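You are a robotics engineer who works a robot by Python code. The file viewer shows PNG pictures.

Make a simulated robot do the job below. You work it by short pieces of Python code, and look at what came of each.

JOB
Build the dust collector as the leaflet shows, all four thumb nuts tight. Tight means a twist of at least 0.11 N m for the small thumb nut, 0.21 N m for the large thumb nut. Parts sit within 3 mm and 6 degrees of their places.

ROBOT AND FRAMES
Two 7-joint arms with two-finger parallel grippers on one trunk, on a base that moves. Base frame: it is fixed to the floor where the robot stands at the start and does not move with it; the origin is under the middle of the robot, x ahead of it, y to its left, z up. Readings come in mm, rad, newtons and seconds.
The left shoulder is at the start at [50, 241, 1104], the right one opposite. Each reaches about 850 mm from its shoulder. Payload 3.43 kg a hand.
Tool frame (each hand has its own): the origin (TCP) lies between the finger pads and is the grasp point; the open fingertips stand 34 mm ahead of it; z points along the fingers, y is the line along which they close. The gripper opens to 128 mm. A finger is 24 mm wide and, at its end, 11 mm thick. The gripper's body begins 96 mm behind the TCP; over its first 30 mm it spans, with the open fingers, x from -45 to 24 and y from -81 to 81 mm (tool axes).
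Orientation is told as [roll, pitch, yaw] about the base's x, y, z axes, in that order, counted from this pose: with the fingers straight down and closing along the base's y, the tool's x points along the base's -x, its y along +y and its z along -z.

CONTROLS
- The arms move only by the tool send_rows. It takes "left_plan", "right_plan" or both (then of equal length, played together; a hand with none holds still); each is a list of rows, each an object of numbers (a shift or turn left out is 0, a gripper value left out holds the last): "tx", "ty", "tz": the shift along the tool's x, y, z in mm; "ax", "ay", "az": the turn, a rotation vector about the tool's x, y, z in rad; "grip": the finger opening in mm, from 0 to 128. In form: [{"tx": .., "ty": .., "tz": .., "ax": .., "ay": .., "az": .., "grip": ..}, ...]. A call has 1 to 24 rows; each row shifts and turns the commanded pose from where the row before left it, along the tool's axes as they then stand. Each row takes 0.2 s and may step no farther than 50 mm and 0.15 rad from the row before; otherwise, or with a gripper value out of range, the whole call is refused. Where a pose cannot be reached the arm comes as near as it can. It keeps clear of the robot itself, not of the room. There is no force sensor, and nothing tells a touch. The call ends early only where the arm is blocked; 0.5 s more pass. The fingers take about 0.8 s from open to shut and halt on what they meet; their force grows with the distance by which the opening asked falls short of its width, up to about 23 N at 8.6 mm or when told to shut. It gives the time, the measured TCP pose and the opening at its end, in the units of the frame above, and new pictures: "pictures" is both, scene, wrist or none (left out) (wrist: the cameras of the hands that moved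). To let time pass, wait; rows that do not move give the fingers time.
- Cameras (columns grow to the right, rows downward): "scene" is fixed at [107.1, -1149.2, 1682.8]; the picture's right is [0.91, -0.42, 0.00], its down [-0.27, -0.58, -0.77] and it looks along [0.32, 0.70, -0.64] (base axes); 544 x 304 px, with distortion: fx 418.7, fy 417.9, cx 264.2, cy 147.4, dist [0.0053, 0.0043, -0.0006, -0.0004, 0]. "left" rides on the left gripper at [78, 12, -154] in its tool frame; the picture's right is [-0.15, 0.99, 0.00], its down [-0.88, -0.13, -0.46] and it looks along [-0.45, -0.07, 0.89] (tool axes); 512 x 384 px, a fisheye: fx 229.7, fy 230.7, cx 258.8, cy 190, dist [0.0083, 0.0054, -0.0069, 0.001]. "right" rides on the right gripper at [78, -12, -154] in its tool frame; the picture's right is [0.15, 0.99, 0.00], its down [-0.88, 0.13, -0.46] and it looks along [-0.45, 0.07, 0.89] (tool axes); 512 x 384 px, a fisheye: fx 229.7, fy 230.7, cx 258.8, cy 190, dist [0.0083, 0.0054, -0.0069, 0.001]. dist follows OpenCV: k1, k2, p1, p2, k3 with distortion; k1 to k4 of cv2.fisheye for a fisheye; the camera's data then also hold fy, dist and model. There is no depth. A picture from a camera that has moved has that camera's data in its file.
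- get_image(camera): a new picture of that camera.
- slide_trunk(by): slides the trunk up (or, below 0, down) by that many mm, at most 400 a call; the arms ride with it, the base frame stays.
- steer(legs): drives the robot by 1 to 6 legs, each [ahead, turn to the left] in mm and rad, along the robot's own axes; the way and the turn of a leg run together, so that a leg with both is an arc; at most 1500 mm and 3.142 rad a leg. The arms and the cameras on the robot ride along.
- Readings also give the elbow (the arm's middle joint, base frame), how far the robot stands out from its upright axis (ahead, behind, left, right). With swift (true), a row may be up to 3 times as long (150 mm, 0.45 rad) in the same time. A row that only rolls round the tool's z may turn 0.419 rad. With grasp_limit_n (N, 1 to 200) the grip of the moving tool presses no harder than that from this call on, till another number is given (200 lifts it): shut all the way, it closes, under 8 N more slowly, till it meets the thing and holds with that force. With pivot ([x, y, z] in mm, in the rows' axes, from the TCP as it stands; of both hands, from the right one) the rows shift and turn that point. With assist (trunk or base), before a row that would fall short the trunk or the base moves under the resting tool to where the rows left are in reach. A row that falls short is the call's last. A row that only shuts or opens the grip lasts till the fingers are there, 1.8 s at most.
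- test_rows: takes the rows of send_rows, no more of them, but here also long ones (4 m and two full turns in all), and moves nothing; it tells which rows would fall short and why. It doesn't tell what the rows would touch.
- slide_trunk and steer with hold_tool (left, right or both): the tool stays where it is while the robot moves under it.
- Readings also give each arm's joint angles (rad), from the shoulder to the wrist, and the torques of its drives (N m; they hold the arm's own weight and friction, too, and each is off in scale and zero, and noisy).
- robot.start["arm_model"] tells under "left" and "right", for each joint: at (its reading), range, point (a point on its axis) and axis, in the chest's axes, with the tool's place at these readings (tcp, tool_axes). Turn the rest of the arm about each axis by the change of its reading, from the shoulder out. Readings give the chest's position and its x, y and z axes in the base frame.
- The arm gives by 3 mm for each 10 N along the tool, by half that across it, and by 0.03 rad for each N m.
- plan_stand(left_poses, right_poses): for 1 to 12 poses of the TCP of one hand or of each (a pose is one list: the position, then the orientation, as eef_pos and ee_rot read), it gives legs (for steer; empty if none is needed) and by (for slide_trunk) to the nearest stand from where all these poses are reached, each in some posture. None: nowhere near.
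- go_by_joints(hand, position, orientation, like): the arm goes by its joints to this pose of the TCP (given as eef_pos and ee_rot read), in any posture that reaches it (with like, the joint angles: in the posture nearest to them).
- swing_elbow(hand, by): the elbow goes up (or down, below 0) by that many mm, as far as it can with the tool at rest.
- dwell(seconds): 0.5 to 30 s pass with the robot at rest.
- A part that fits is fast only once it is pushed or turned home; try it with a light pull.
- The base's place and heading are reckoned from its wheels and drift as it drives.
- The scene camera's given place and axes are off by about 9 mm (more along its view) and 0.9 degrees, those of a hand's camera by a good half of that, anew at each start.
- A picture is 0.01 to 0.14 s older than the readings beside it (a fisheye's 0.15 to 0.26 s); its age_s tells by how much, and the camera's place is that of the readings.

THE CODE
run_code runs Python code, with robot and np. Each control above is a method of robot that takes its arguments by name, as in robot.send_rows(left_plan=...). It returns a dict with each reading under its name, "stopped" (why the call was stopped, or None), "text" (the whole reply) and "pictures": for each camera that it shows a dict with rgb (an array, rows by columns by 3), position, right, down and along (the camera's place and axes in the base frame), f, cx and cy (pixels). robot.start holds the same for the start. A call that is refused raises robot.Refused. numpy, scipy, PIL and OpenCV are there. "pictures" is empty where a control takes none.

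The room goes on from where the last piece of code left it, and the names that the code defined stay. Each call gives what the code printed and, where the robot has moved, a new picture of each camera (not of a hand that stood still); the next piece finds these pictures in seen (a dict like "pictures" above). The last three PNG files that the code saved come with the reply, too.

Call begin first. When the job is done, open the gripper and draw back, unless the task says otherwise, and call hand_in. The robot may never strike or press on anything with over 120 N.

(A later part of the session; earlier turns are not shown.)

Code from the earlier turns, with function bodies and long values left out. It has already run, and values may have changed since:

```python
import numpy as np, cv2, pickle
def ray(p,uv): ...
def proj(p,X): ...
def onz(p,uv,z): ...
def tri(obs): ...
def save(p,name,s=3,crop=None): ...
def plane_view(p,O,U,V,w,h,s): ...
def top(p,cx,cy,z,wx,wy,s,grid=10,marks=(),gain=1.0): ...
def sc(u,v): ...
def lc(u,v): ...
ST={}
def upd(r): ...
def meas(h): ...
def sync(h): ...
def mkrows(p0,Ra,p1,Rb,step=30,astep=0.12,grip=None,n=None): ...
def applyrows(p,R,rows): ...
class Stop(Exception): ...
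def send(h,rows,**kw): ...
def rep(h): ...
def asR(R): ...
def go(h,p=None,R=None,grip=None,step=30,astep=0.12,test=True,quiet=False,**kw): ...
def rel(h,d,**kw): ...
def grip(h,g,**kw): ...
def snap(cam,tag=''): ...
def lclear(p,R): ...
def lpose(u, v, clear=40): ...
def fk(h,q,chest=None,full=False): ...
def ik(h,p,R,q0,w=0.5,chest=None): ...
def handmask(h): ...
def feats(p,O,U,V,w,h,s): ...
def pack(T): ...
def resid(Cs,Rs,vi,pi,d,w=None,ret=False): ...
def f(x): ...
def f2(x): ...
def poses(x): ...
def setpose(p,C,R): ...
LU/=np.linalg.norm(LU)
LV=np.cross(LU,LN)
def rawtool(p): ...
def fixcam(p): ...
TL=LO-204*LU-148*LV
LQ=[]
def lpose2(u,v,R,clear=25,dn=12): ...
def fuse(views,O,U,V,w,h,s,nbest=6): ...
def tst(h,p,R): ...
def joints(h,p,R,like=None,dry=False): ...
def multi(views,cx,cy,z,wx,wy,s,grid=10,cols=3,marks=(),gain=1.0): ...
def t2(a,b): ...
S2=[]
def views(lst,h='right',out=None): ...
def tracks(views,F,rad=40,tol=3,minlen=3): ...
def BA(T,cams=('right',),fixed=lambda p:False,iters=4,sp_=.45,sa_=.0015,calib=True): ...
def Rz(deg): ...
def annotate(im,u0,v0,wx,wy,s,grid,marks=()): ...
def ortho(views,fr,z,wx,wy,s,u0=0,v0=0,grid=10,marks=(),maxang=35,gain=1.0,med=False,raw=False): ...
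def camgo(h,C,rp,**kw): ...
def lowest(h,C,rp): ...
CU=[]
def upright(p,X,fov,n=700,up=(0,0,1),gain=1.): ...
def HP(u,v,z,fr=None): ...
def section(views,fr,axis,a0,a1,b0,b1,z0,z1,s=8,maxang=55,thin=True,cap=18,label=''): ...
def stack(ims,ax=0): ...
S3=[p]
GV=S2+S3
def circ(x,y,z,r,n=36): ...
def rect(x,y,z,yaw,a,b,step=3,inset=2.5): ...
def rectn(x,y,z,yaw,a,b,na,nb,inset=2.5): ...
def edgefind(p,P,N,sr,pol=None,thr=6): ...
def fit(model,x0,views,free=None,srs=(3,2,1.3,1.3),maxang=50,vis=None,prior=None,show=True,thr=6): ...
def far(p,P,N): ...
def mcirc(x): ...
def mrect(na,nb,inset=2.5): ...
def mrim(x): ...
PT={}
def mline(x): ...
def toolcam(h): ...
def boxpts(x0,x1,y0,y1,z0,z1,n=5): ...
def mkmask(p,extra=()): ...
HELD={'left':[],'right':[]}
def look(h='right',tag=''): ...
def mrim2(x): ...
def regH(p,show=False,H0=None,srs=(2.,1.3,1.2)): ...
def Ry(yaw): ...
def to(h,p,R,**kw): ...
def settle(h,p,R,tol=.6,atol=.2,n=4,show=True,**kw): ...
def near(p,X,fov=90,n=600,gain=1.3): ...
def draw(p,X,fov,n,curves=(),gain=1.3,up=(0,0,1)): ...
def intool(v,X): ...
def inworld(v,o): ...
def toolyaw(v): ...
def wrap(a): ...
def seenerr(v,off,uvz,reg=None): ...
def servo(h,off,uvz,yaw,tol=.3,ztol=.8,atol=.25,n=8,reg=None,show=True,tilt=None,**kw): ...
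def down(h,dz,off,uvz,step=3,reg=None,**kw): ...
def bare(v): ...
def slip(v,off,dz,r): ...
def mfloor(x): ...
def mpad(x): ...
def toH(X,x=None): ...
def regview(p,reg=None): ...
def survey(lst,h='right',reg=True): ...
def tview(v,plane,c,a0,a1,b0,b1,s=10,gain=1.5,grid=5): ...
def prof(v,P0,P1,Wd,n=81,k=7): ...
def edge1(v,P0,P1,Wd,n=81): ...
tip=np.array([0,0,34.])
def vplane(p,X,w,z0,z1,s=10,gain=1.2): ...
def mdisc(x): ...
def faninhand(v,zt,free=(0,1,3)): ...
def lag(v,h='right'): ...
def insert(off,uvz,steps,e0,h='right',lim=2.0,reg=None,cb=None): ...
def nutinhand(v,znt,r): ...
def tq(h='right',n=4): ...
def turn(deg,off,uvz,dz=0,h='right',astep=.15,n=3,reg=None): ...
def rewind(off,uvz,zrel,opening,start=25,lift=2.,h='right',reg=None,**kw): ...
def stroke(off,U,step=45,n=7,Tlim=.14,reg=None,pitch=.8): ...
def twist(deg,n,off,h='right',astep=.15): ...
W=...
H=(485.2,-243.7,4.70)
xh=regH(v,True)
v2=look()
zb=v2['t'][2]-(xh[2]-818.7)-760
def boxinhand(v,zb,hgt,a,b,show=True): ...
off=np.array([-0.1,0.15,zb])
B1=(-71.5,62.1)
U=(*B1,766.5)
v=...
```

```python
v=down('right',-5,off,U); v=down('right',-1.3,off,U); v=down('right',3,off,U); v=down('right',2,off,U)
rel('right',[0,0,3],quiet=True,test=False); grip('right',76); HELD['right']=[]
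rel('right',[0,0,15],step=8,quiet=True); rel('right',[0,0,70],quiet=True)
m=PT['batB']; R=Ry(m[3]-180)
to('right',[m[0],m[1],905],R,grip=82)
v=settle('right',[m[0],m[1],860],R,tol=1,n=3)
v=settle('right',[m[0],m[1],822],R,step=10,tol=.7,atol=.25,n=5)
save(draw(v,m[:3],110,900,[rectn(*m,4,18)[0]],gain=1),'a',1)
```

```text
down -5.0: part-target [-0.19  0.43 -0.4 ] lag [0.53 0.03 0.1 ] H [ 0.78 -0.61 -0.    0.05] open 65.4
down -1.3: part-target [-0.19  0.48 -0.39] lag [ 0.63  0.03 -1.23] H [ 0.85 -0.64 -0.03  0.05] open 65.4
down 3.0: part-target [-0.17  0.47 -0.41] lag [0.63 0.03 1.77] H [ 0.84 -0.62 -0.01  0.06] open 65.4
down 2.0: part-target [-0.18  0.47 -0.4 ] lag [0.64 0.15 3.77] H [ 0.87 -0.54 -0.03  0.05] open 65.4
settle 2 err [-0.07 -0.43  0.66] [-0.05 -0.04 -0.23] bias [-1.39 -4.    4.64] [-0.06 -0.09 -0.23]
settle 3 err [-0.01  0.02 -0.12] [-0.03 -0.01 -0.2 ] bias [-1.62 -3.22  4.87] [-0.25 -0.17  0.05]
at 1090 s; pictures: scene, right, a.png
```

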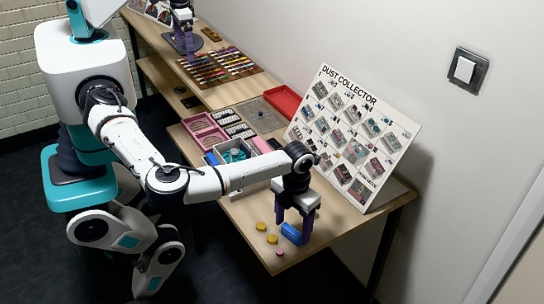

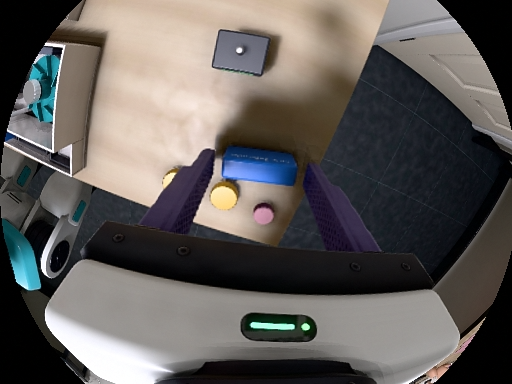

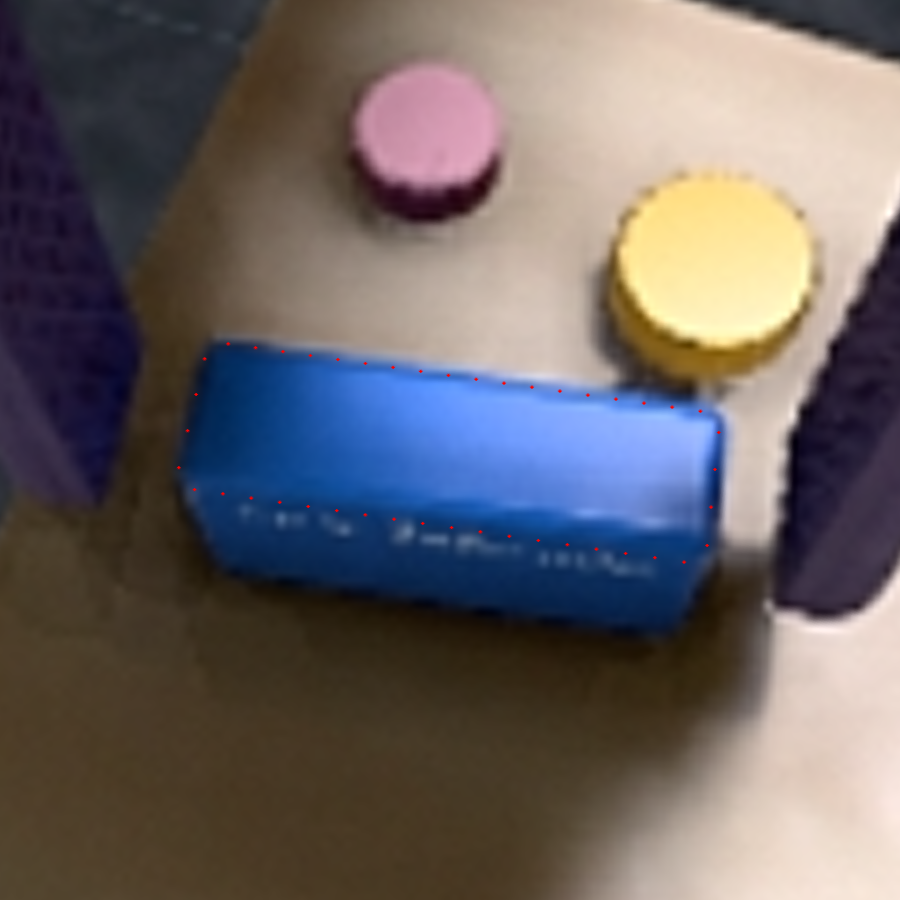

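```python
grip('right',0); v2=look(); print(ST['right_opening'])
zb=v2['t'][2]-760; print(zb); boxinhand(v2,zb,35.4,20,66)
rel('right',[0,0,15],step=5,quiet=True); rel('right',[0,0,70],quiet=True); v=look(); nb,ft=boxinhand(v,zb,35.4,20,66)
off=np.array([(nb.mean()-9.15+ft[1:].mean()+9.75)/2-.1,0.15,zb]); print(off); HELD['right']=[boxpts(-12,12,-35,35,zb-38,zb+2)]
B2=(-71.5,-12.45)
to('right',HP(-73,-100,866)+[0,0,zb],Ry(H[2]-180)); to('right',HP(*B2,866)+[0,0,zb],Ry(H[2]-180)); print(ST['right_joint angles'])
v=servo('right',off,(*B2,810),-180,tol=.8,n=4)
v=servo('right',off,(*B2,782),-180,step=6,tol=.35,show=2)
U=(*B2,766.2)
v=insert(off,U,(2,2,2),seenerr(v,off,U)[0][2],lim=1.8)
save(tview(v,'z',zb-35.4,-55,55,-25,35,10,1.2),'a',1)
```

```text
65.5
61.914346850901666
near bottom [8.44 8.77 8.59] far top [ -9.99 -10.36 -10.4 ]
near bottom [8.35 8.79 8.67] far top [-10.59 -10.35 -10.32]
[-0.67  0.15 61.91]
[1.333, 1.136, -1.082, 2.285, -1.463, 1.841, 1.054]
servo 2 err [ 0.33 -0.47 -0.07] [-0.04 -0.24  0.  ] H [ 0.04 -0.74 -0.03  0.01] bias [ 0.26 -2.55  4.47]
   [ 0.05 -0.37  0.07] [-0.06 -0.23 -0.  ]
   [ 0.11 -0.49  0.14] [-0.06 -0.24  0.01]
   [-0.05 -0.45 -0.19] [ 0.23  0.23 -0.01]
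   [0.37 0.57 0.55] [ 0.18  0.22 -0.01]
   [ 0.07 -0.26  0.1 ] [-0.15 -0.17 -0.01]
servo 4 err [ 0.07 -0.26  0.1 ] [-0.15 -0.17 -0.01] H [-0.62 -0.69 -0.64  0.02] bias [ 0.39 -3.4   4.75]
down 2.0: part-target [-0.21 -0.07 13.63] lag [-0.26 -0.1  -0.48] H [ 0.19 -0.09 -0.31 -0.01] open 65.5
down 2.0: part-target [-0.23  0.14 12.13] lag [-1.34 -0.71 -0.09] H [-0.86 -0.93 -0.41  0.  ] open 65.5
down 2.0: part-target [-0.22  0.11 10.58] lag [-0.4  -0.21  0.94] H [ 0.11 -0.4   0.17 -0.  ] open 65.5
at 1110 s; pictures: scene, right, a.png
```

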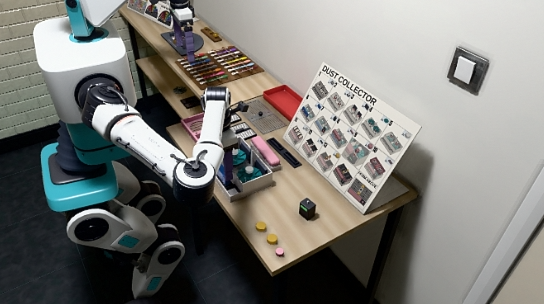

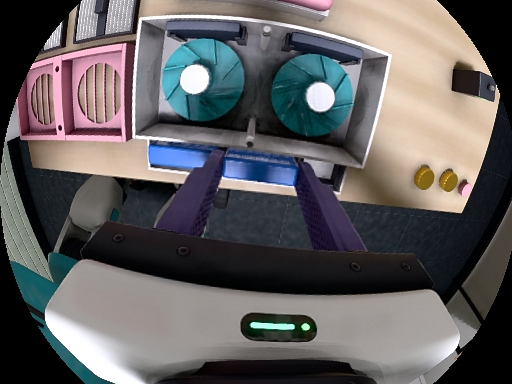

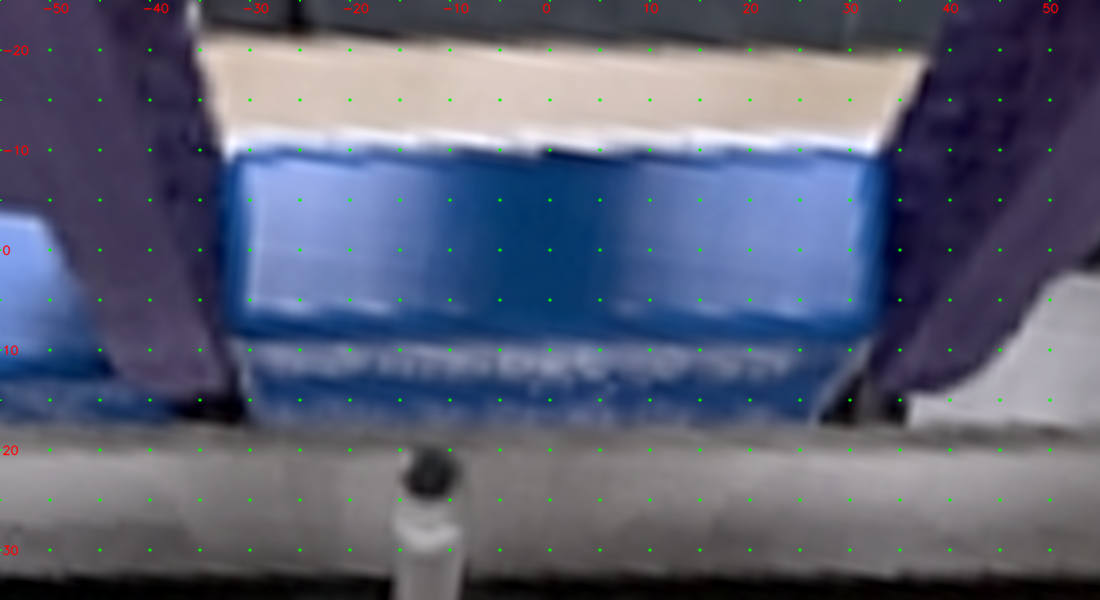

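```python
v=down('right',3,off,U)
rel('right',[0,0,1],quiet=True,test=False)
grip('right',74); HELD['right']=[]; v=look(); a=tview(v,'z',zb-35.4,-55,55,-25,35,10,1.2)
rel('right',[0,0,22],step=8,quiet=True); grip('right',0)
v=servo('right',tip,(*B2,817),-180,tol=.6,n=4)
for dz in (5,3,3,3,2,2,2): 
    v=down('right',dz,tip,(*B2,802))
    if lag(v)[2]>5: break
save(a,'a',1)
```

```text
down 3.0: part-target [-0.2   0.21  9.93] lag [-1.01 -0.43  3.01] H [-0.53 -0.48 -0.13 -0.02] open 65.2
servo 3 err [-0.49 -0.35  0.12] [ 0.38  0.17 -0.33] H [-0.46 -0.43  0.21  0.04] bias [ 0.11 -2.61  4.75]
down 5.0: part-target [-0.33 -0.39 10.18] lag [-0.28 -0.1   0.49] H [-0.1   0.52  0.31  0.03] open 0.1
down 3.0: part-target [-0.34 -0.45  8.25] lag [ 0.03 -0.9   0.87] H [ 0.27 -0.2  -0.38  0.02] open 0.1
down 3.0: part-target [-0.38 -0.4   7.  ] lag [ 0.1  -1.24  2.58] H [ 0.36 -0.58 -0.41  0.08] open 0.1
down 3.0: part-target [-0.35 -0.43  3.75] lag [-1.17 -0.6   2.71] H [-0.95  0.07 -0.04  0.04] open 0.1
down 2.0: part-target [-0.38 -0.41  2.51] lag [-0.13 -0.26  3.54] H [0.09 0.37 0.03 0.04] open 0.1
down 2.0: part-target [-0.42 -0.29  2.36] lag [-0.23 -0.16  5.43] H [0.05 0.31 0.07 0.04] open 0.1
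at 1125 s; pictures: scene, right, a.png
```

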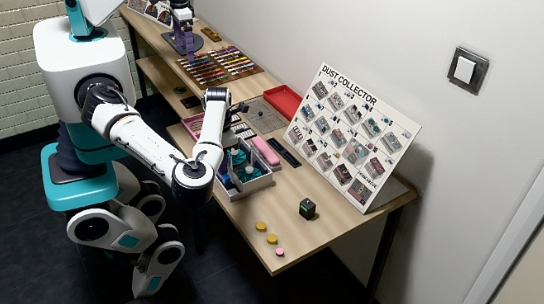

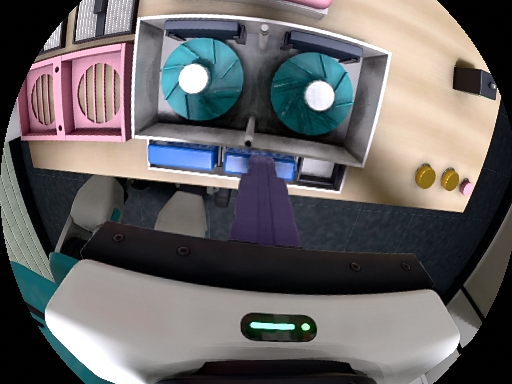

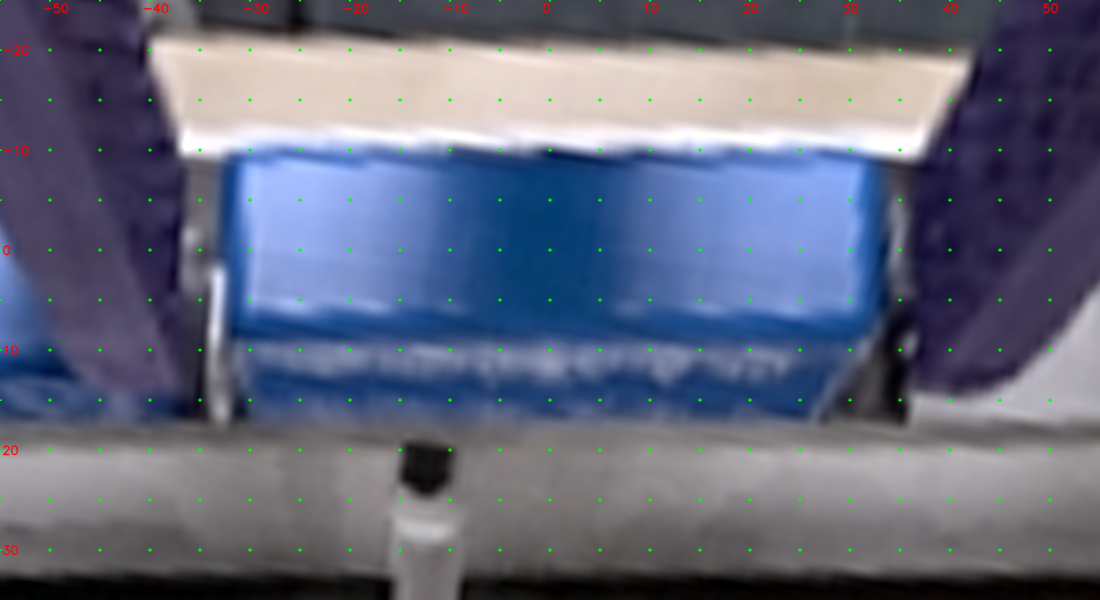

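```python
v=down('right',3,tip,(*B2,802))
rel('right',[0,0,25],step=8,quiet=True)
v=servo('right',tip,(*B1,815),-180,tol=.8,n=3)
for dz in (6,4,2,2,2,2): 
    v=down('right',dz,tip,(*B1,802))
    if lag(v)[2]>7: break
rel('right',[0,0,25],step=8,quiet=True); rel('right',[0,0,60],quiet=True); grip('right',100)
m=PT['ctrl']
WC=survey([([520,-540,890],[0,0,-163]),([470,-560,890],[0,0,-163]),([580,-560,890],[0,0,-163]),([590,-600,890],[0,0,-90]),([580,-520,890],[0,0,-90])],reg=False)
PT['ctrl']=fit(mrect(8,10),m,GV+WC,srs=(2,1.3,1.3),vis=far); m=PT['ctrl']
sh=fit(mcirc,[m[0],m[1],818,2.5],GV+WC,srs=(3,2,1.3,1.3),maxang=40)
save(stack([stack([ortho(GV+WC,(m[0],m[1],m[3]),z,44,50,7,maxang=35,gain=1.4) for z in (809,813,817,820)],1),stack([vplane(p,m[:3],50,755,830,s=7,gain=1.5) for p in (W[-1],CU[3],WC[2],WC[4])],1)]),'a',1)
```

```text
down 3.0: part-target [-0.44 -0.25  2.09] lag [-0.58 -0.8   8.49] H [-0.14 -0.45  0.4   0.01] open 0.1
servo 2 err [-0.16 -0.36 -0.12] [-0.26  0.    0.18] H [ 0.3  -0.69 -0.06  0.05] bias [-0.07 -3.32  4.75]
down 6.0: part-target [ 0.02 -0.23  6.62] lag [-0.   -0.17  0.01] H [-0.   -0.06  0.39  0.02] open 0.1
down 4.0: part-target [-0.1   0.1   2.85] lag [-0.2   0.29 -0.94] H [-0.08  0.05 -0.79  0.02] open 0.1
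down 2.0: part-target [-0.    0.15  2.31] lag [-0.51  0.22  1.39] H [-0.46 -0.05  0.07  0.03] open 0.1
down 2.0: part-target [-0.01  0.18  2.23] lag [-0.5   0.25  3.34] H [-0.42 -0.02  0.11  0.02] open 0.1
down 2.0: part-target [-0.03  0.16  2.25] lag [-0.58  0.25  5.29] H [-0.49 -0.03  0.04  0.01] open 0.1
down 2.0: part-target [-0.03  0.18  2.21] lag [-0.57  0.25  7.28] H [-0.48 -0.05  0.07  0.  ] open 0.1
fit [ 578.29 -560.87  809.     17.14   29.12   35.79] views 13 pts 232 med 0.32
fit [ 578.41 -560.34  818.27    2.37] views 9 pts 291 med 0.22
at 1151 s; pictures: scene, right, a.png
```

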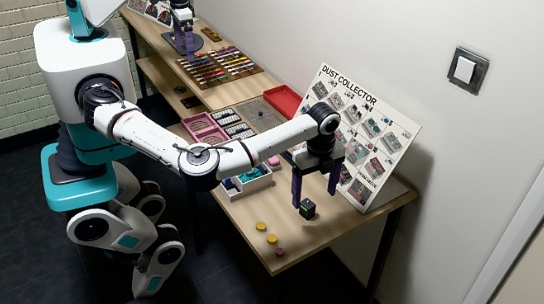

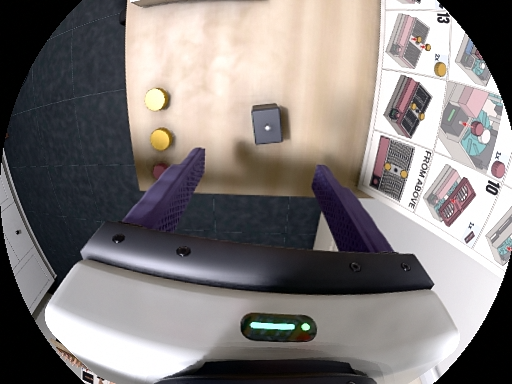

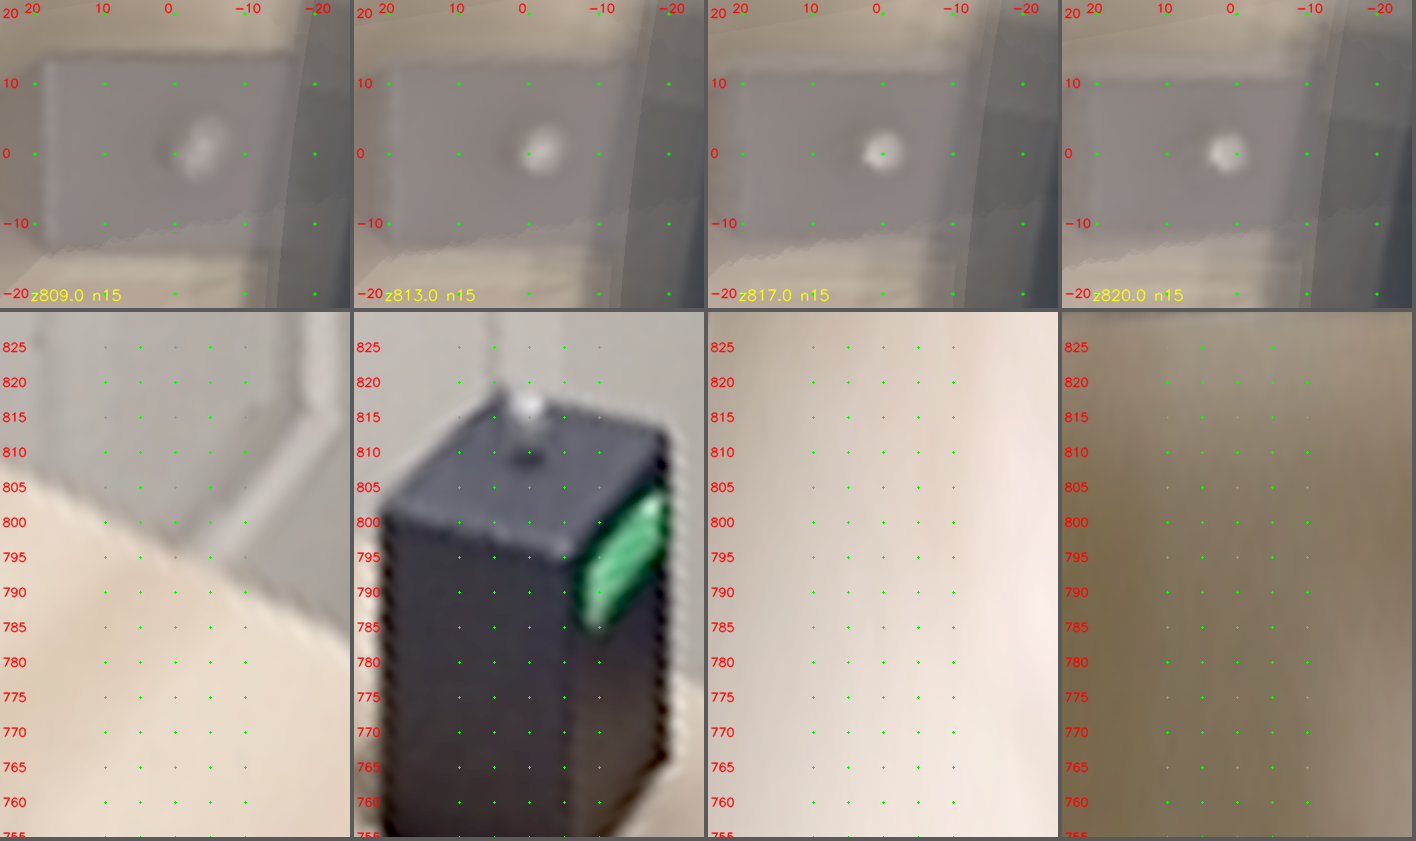

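```python
m=PT['ctrl']; R=Ry(m[3]-180)
to('right',[578.35,-560.6,895],R,grip=54)
v=settle('right',[578.35,-560.6,866],R,tol=1,n=3)
v=settle('right',[578.35,-560.6,833.5],R,step=10,tol=.7,atol=.25,n=5); v1=v
grip('right',0); v2=look(); print(ST['right_opening'])
zb=v2['t'][2]-760; print(zb)
rel('right',[0,0,15],step=5,quiet=True); rel('right',[0,0,60],quiet=True); v=look()
nb,ft=boxinhand(v2,zb,49.5,30,38); nb,ft=boxinhand(v,zb,49.5,30,38)
save(stack([stack([tview(q,'z',zb,-28,28,-40,22,8,1.4) for q in (v1,v2,v)],1),stack([tview(q,'z',zb-49.5,-28,28,-20,35,8,1.4) for q in (v1,v2,v)],1)]),'a',1)
```

```text
settle 0 err [-0.32 -0.38 -0.93] [ 0.16 -0.08  0.15] bias [-0.07 -3.32  4.75] [-0.03 -0.05 -0.11]
settle 4 err [ 0.02 -0.87  0.19] [-0.1   0.06 -0.25] bias [-0.96 -3.59  5.32] [-0.03  0.03  0.06]
0.0
73.68722322150052
near bottom [15.76 13.36 16.03] far top [-14.52 -13.03 -13.52]
near bottom [12.95 14.13 16.1 ] far top [-14.11 -16.62 -12.36]
at 1164 s; pictures: scene, right, a.png
```

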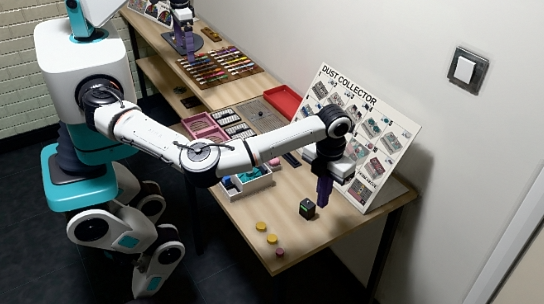

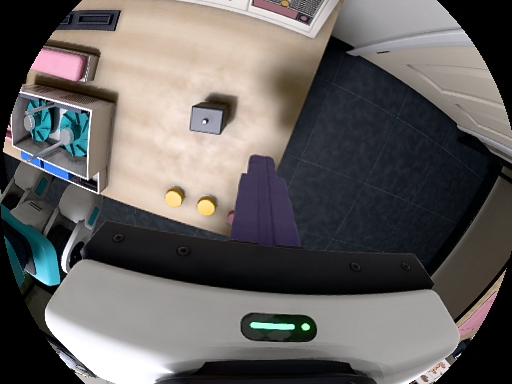

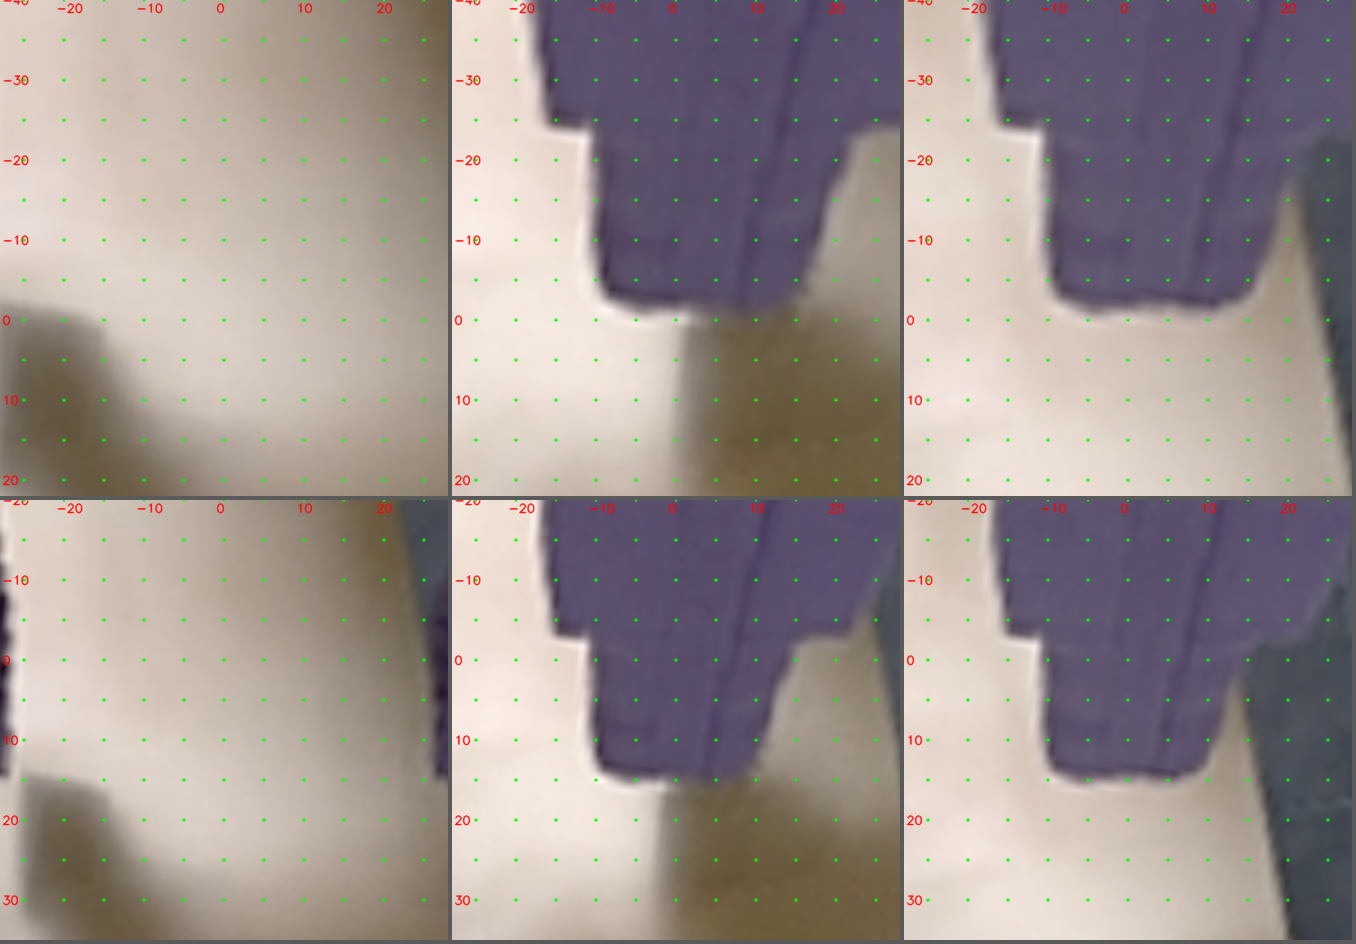

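```python
ims=[]
for p in [S2[1],S2[-1]]+S3:
    q=dict(p); im=top(q,580,-525,809,130,150,1.5,grid=0,marks=[[578.3,-560.6]]); cv2.putText(im,'%d %s'%(p['id'],np.round(p['t']).astype(int).tolist()),(2,12),0,.42,(255,255,0),1,cv2.LINE_AA); ims.append(im)
save(stack([stack(ims[i:i+6],1) for i in range(0,24,6)]),'a',1)
```

```text
at 1164 s; pictures: a.png
```

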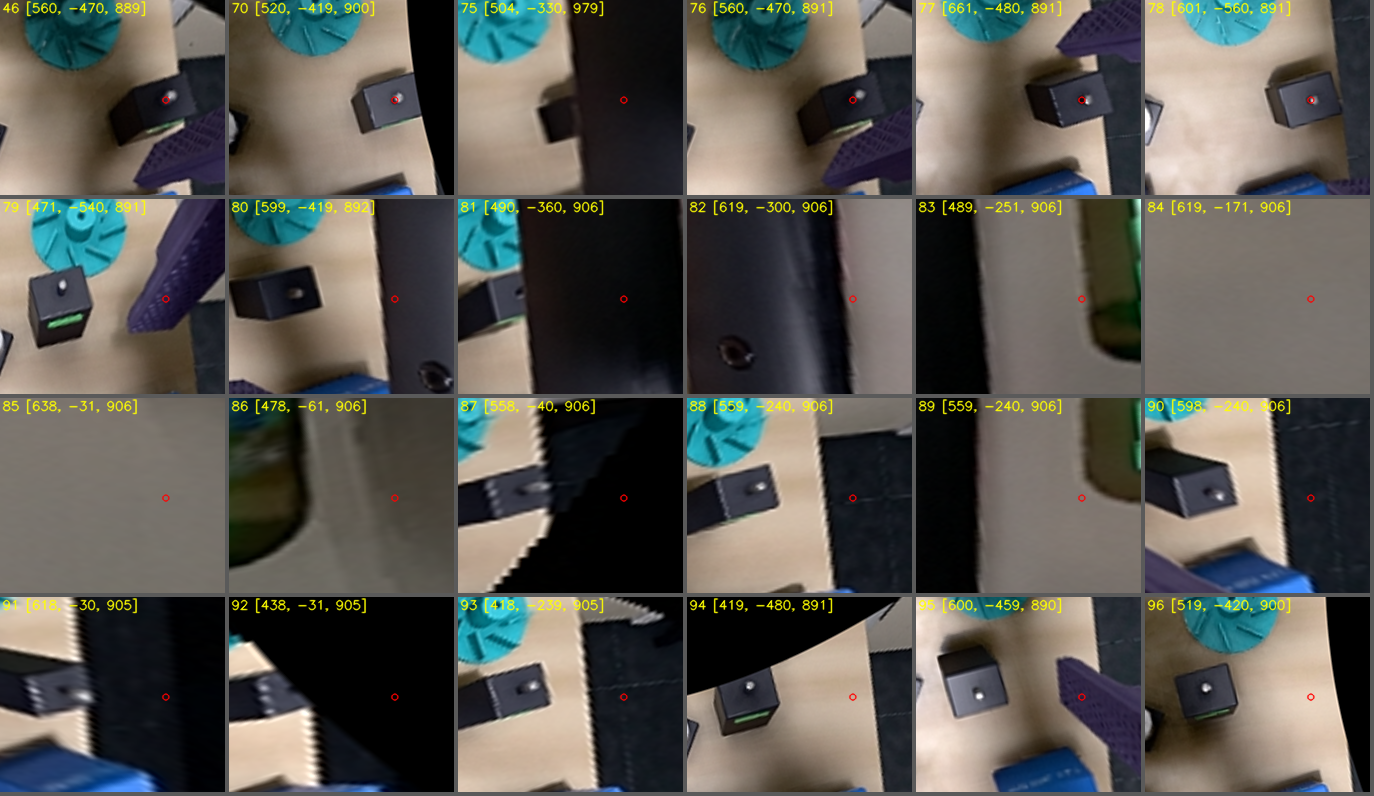

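```python
NV=[p for p in S3 if p['id']>=79]+WC+[v]
m=fit(mrect(8,10),[581,-490,809,13,29.5,37],NV,srs=(5,4,3,2,1.3,1.3)); PT['ctrl']=m
sh=fit(mcirc,[m[0],m[1],818,2.5],NV,srs=(3,2,1.3,1.3),maxang=40)
save(stack([ortho(NV,(m[0],m[1],m[3]),z,44,50,9,maxang=35,gain=1.4,marks=[rectn(0,0,0,0,m[4],m[5],2,2,0)[0][[0,1,3,2]]]) for z in (m[2],818)],1),'a',1)
```

```text
fit [ 582.24 -490.61  809.2    15.05   29.35   37.1 ] views 15 pts 498 med 0.35
fit [ 582.56 -490.86  817.46    2.01] views 11 pts 396 med 0.27
at 1164 s; pictures: a.png
```

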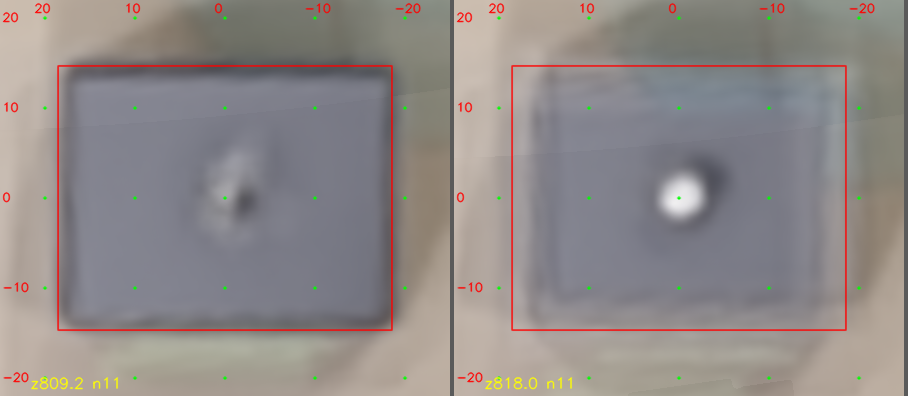

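```python
R=Ry(m[3]-180); cxy=[582.45,-490.75]
to('right',[*cxy,900],R,grip=54)
v=settle('right',[*cxy,866],R,tol=1,n=3)
v=settle('right',[*cxy,833.5],R,step=10,tol=.7,atol=.25,n=5); v1=v
xh=regH(v,True); zb=v['t'][2]-760; print(zb)
save(stack([tview(v,'z',zb,-32,32,-40,22,9,1.4),tview(v,'z',zb-49.5,-32,32,-20,35,9,1.4)],1),'a',1)
```

```text
settle 0 err [0.05 0.16 0.94] [ 0.05 -0.19  0.03] bias [-0.96 -3.59  5.32] [-0.03  0.03  0.06]
settle 4 err [ 0.1   0.72 -0.38] [-0.02 -0.25  0.11] bias [-0.97 -3.86  4.84] [-0.07 -0.06 -0.01]
fit [ 484.82 -243.43  818.17    4.66    0.  ] views 1 pts 171 med 0.11
73.12023314036105
at 1173 s; pictures: scene, right, a.png
```

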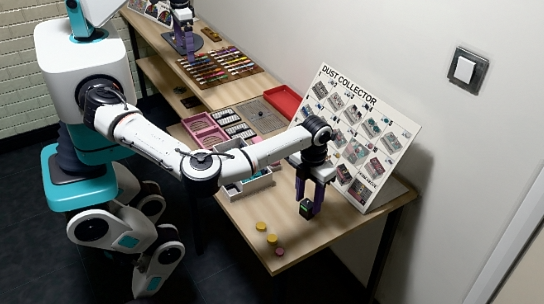

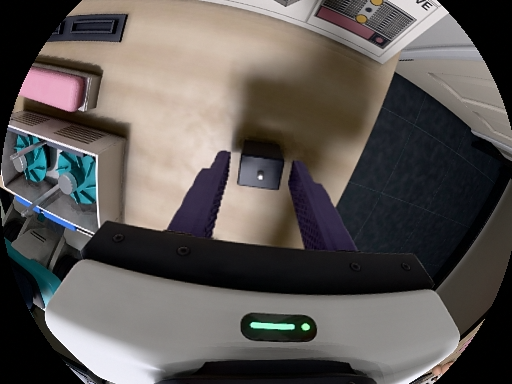

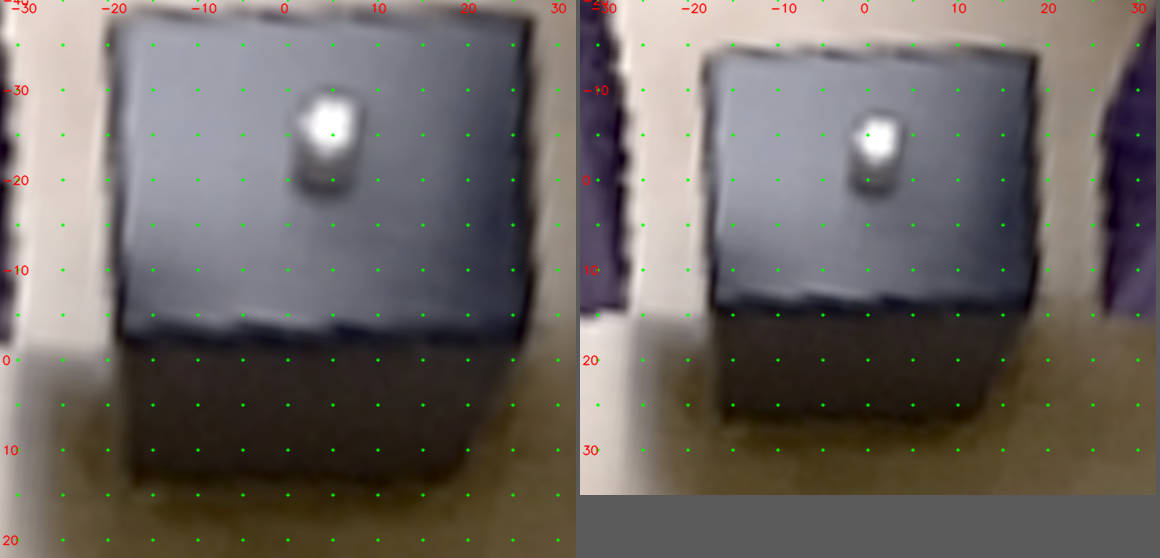

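```python
grip('right',0); v2=look(); print(ST['right_opening']); zb=73.4
rel('right',[0,0,15],step=5,quiet=True); rel('right',[0,0,75],quiet=True); v=look()
nb,ft=boxinhand(v2,zb,49.3,30,38); nb,ft=boxinhand(v,zb,49.3,30,38)
print([edge1(v,[9,y0,zb-5],[9,y1,zb-5],[1,0,0])[1] for y0,y1 in((-23,-15),(15,23))])
save(stack([tview(v,'z',zb,-32,32,-40,22,9,1.4),tview(v,'z',zb-49.3,-32,32,-20,35,9,1.4)],1),'a',1)
```

```text
37.1
near bottom [14.03 13.9  17.23] far top [-14.87 -14.91 -15.23]
near bottom [13.94 13.63 13.73] far top [-14.89 -14.94 -15.25]
[np.float64(-18.943118007456896), np.float64(21.051182605093132)]
at 1176 s; pictures: scene, right, a.png
```

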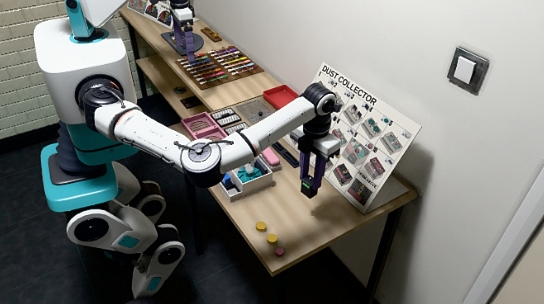

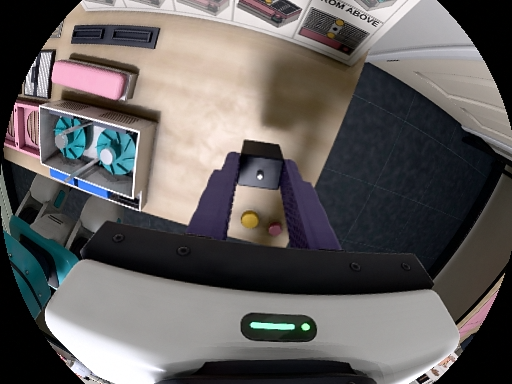

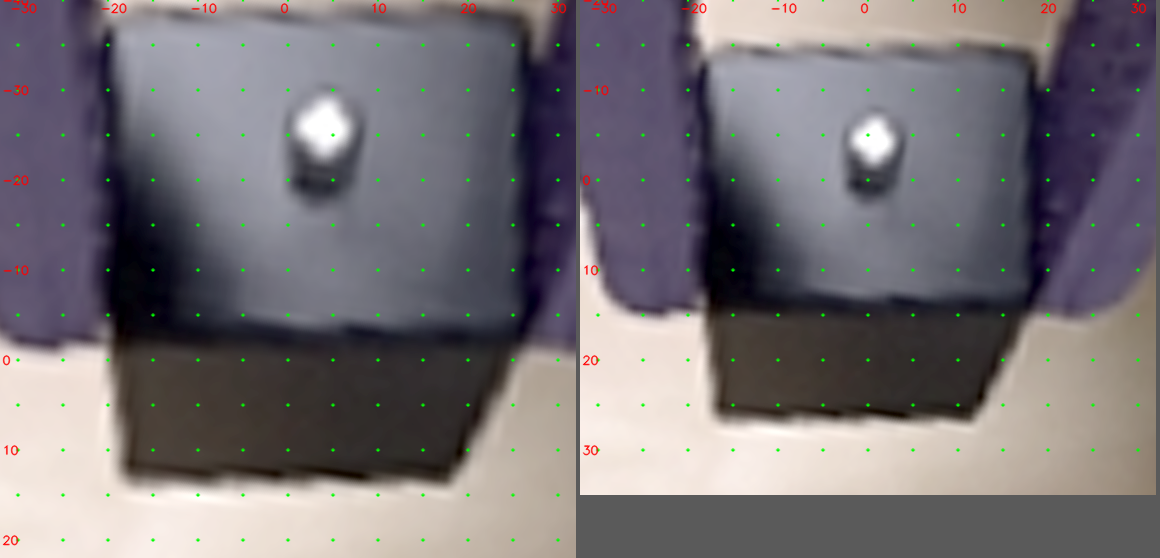

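```python
off=np.array([-0.55,0.1,zb]); HELD['right']=[boxpts(-17,17,-21,21,zb-60,zb+2)]
B3=(-71.5,-76.1)
to('right',HP(-73,-110,850)+[0,0,zb],Ry(H[2]-180)); to('right',HP(-73,-77,845)+[0,0,zb],Ry(H[2]-180)); print(ST['right_joint angles'])
v=servo('right',off,(*B3,826),-180,tol=.8,n=4)
v=servo('right',off,(*B3,794),-180,step=8,tol=.8,n=3)
v=servo('right',off,(*B3,782.5),-180,step=6,tol=.35,show=2)
U=(*B3,766.2)
v=insert(off,U,(2,2,2,2,3,3,2,2,2),seenerr(v,off,U)[0][2],lim=1.8)
save(tview(v,'z',zb-49.3,-40,40,-30,35,10,1.4),'a',1)
```

```text
[1.33, 1.356, -1.127, 2.239, -1.478, 1.763, 0.798]
servo 1 err [ 0.21 -0.12 -0.14] [-0.22  0.18  0.05] H [-0.26  0.15 -0.23  0.02] bias [-0.41 -3.21  4.84]
servo 0 err [-0.53 -0.41 -0.15] [-0.21  0.25  0.09] H [-0.39  0.44  0.02  0.02] bias [-0.41 -3.21  4.84]
   [-0.37 -0.47 -0.05] [-0.19  0.24  0.09]
   [ 0.04 -0.12 -0.25] [-0.01 -0.2   0.08]
servo 1 err [ 0.04 -0.12 -0.25] [-0.01 -0.2   0.08] H [-0.21  0.05 -0.26  0.07] bias [-0.46 -3.38  4.84]
down 2.0: part-target [ 0.08  0.12 13.99] lag [-0.4   0.05 -0.02] H [-0.31  0.01  0.29  0.07] open 37.1
down 2.0: part-target [ 0.32  0.22 12.39] lag [ 0.22 -0.47 -0.59] H [-0.19 -0.53 -0.68  0.16] open 37.1
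down 2.0: part-target [ 0.37  0.11 10.15] lag [-0.43 -0.52 -1.08] H [-0.62 -0.63 -0.93  0.02] open 37.1
down 2.0: part-target [0.33 0.19 8.09] lag [ 0.11  0.07 -0.29] H [-0.04 -0.19 -0.08  0.04] open 37.1
down 3.0: part-target [0.34 0.2  4.85] lag [-0.64 -0.16  0.03] H [-0.83 -0.38  0.48  0.03] open 37.1
down 3.0: part-target [0.3  0.3  1.82] lag [-0.07 -1.32 -1.24] H [-0.13 -1.79 -0.76  0.02] open 37.1
down 2.0: part-target [0.33 0.22 0.32] lag [ 0.14 -0.6   0.03] H [-0.02 -0.94  0.01  0.03] open 37.1
down 2.0: part-target [-0.11  0.46  0.6 ] lag [-0.18 -0.28  2.3 ] H [-0.01 -0.75  0.01  0.06] open 37.1
contact: behind by 2.54 at 0.6
at 1193 s; pictures: scene, right, a.png
```

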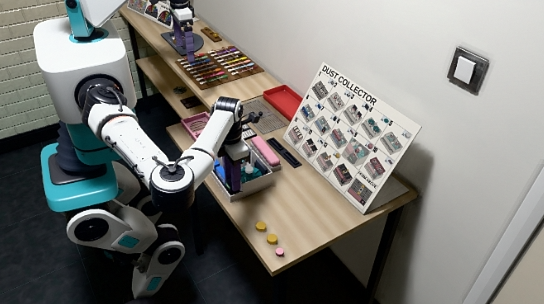

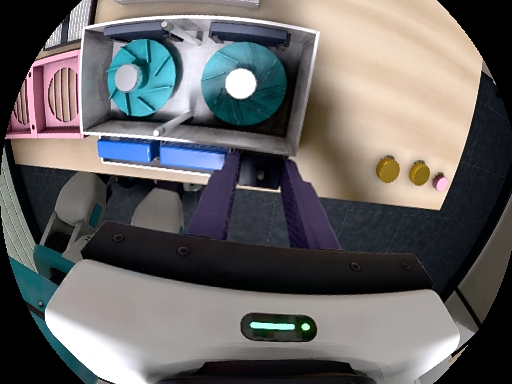

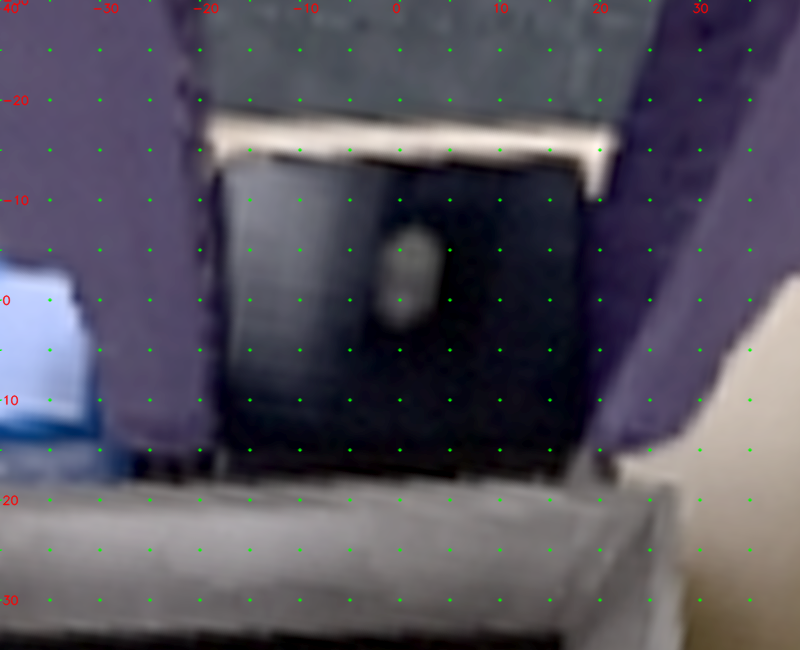

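```python
v=down('right',3,off,U)
rel('right',[0,0,5],quiet=True,test=False); grip('right',46); HELD['right']=[]
rel('right',[0,0,20],step=8,quiet=True); rel('right',[0,0,50],quiet=True); grip('right',110)
WK=survey([([420,-300,900],[0,0,-175]),([520,-210,900],[0,0,-175]),([600,-210,900],[0,0,-175]),([590,-300,900],[0,0,-90]),([590,-220,900],[0,0,-90]),([590,-140,900],[0,0,-90]),([600,-380,880],[0,-30,-90]),([560,-250,900],[0,0,-175])])
save(draw(WK[-2],[586,-210,780],(110,90),1100,gain=1.2),'a',1)
CV=GV+WK+CU
def mcov(x): return rectn(*x,6,30,7)
fit(mcov,[583,-213,798,1.7,38,148],CV,srs=(3,2,1.3,1.3),vis=far)
save(stack([section(CV,(583,-213,1.7),'u',-35,35,-50,50,755,815,s=10,label='cover u'),section(CV,(583,-213,1.7),'v',-90,-55,-10,10,755,815,s=10,label='v'),section(CV,(583,-213,1.7),'v',60,90,-10,10,755,815,s=10,label='v')],1),'b',1)
```

```text
down 3.0: part-target [-0.09  0.44  0.63] lag [-0.17 -0.31  5.28] H [ 0.05 -0.85 -0.05  0.05] open 37.1
mean housing shift [-0.11  0.01 -0.2  -0.01]
fit [ 583.51 -213.24  798.81    1.35   35.49  146.56] views 49 pts 1805 med 0.46
at 1215 s; pictures: scene, right, a.png, b.png
```

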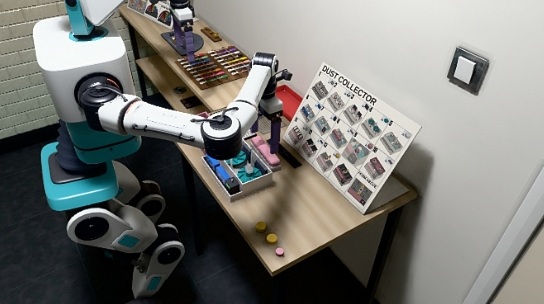

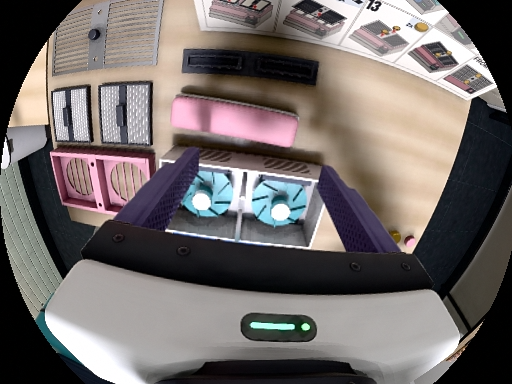

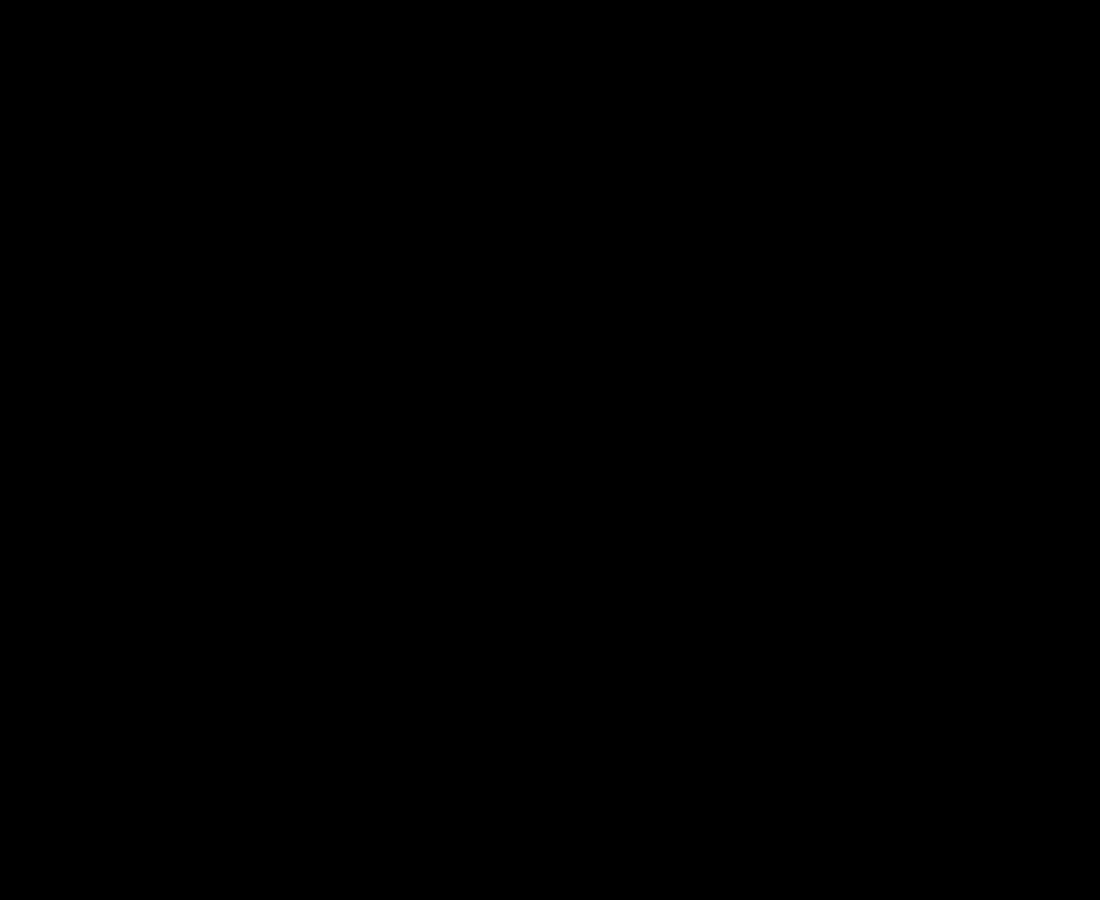

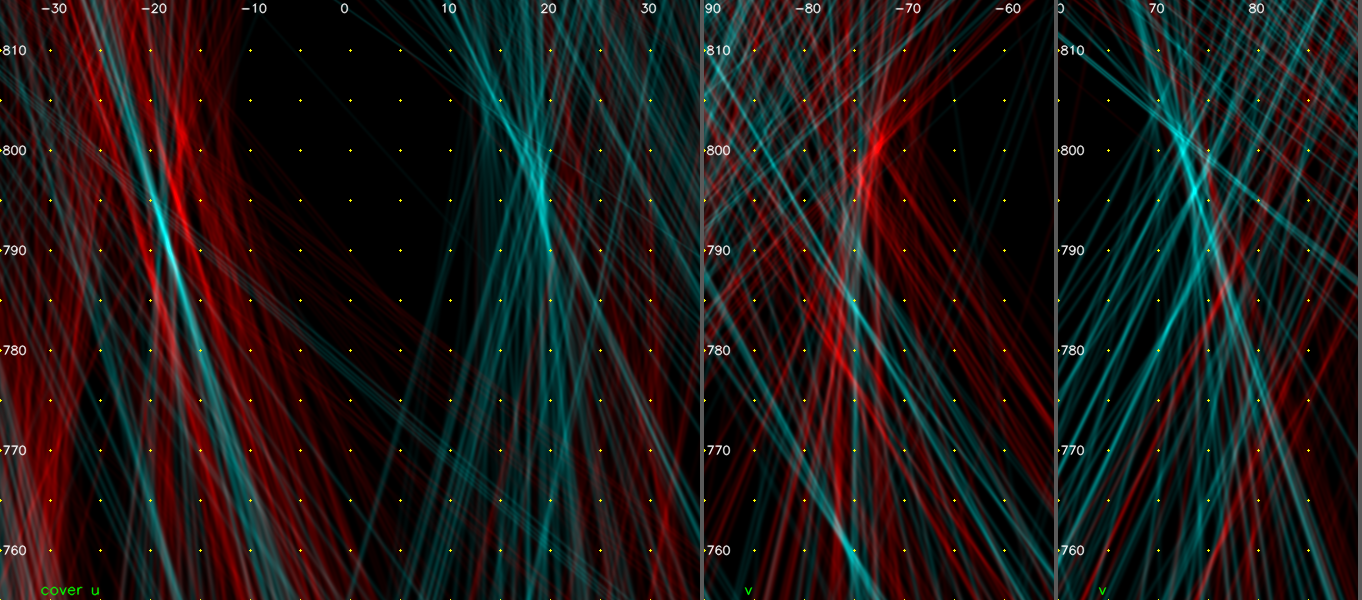

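```python
def panel(i,j,s=9,nb=4): return fuse(LQ,TL+(8+80.5*i)*LU+(31+87.5*j)*LV,LU,LV,82,89,s,nb)
def br(im,g=1.5): return (255*(im/255.)**(1/g)).astype(np.uint8)
save(np.hstack([panel(3,1),panel(4,1)]),'a',1)
save(np.hstack([br(panel(3,2,nb=2)),br(panel(4,2,nb=1))]),'b',1)
save(np.hstack([panel(2,1),br(panel(2,2,nb=2))]),'c',1)
```

```text
at 1215 s; pictures: a.png, b.png, c.png
```

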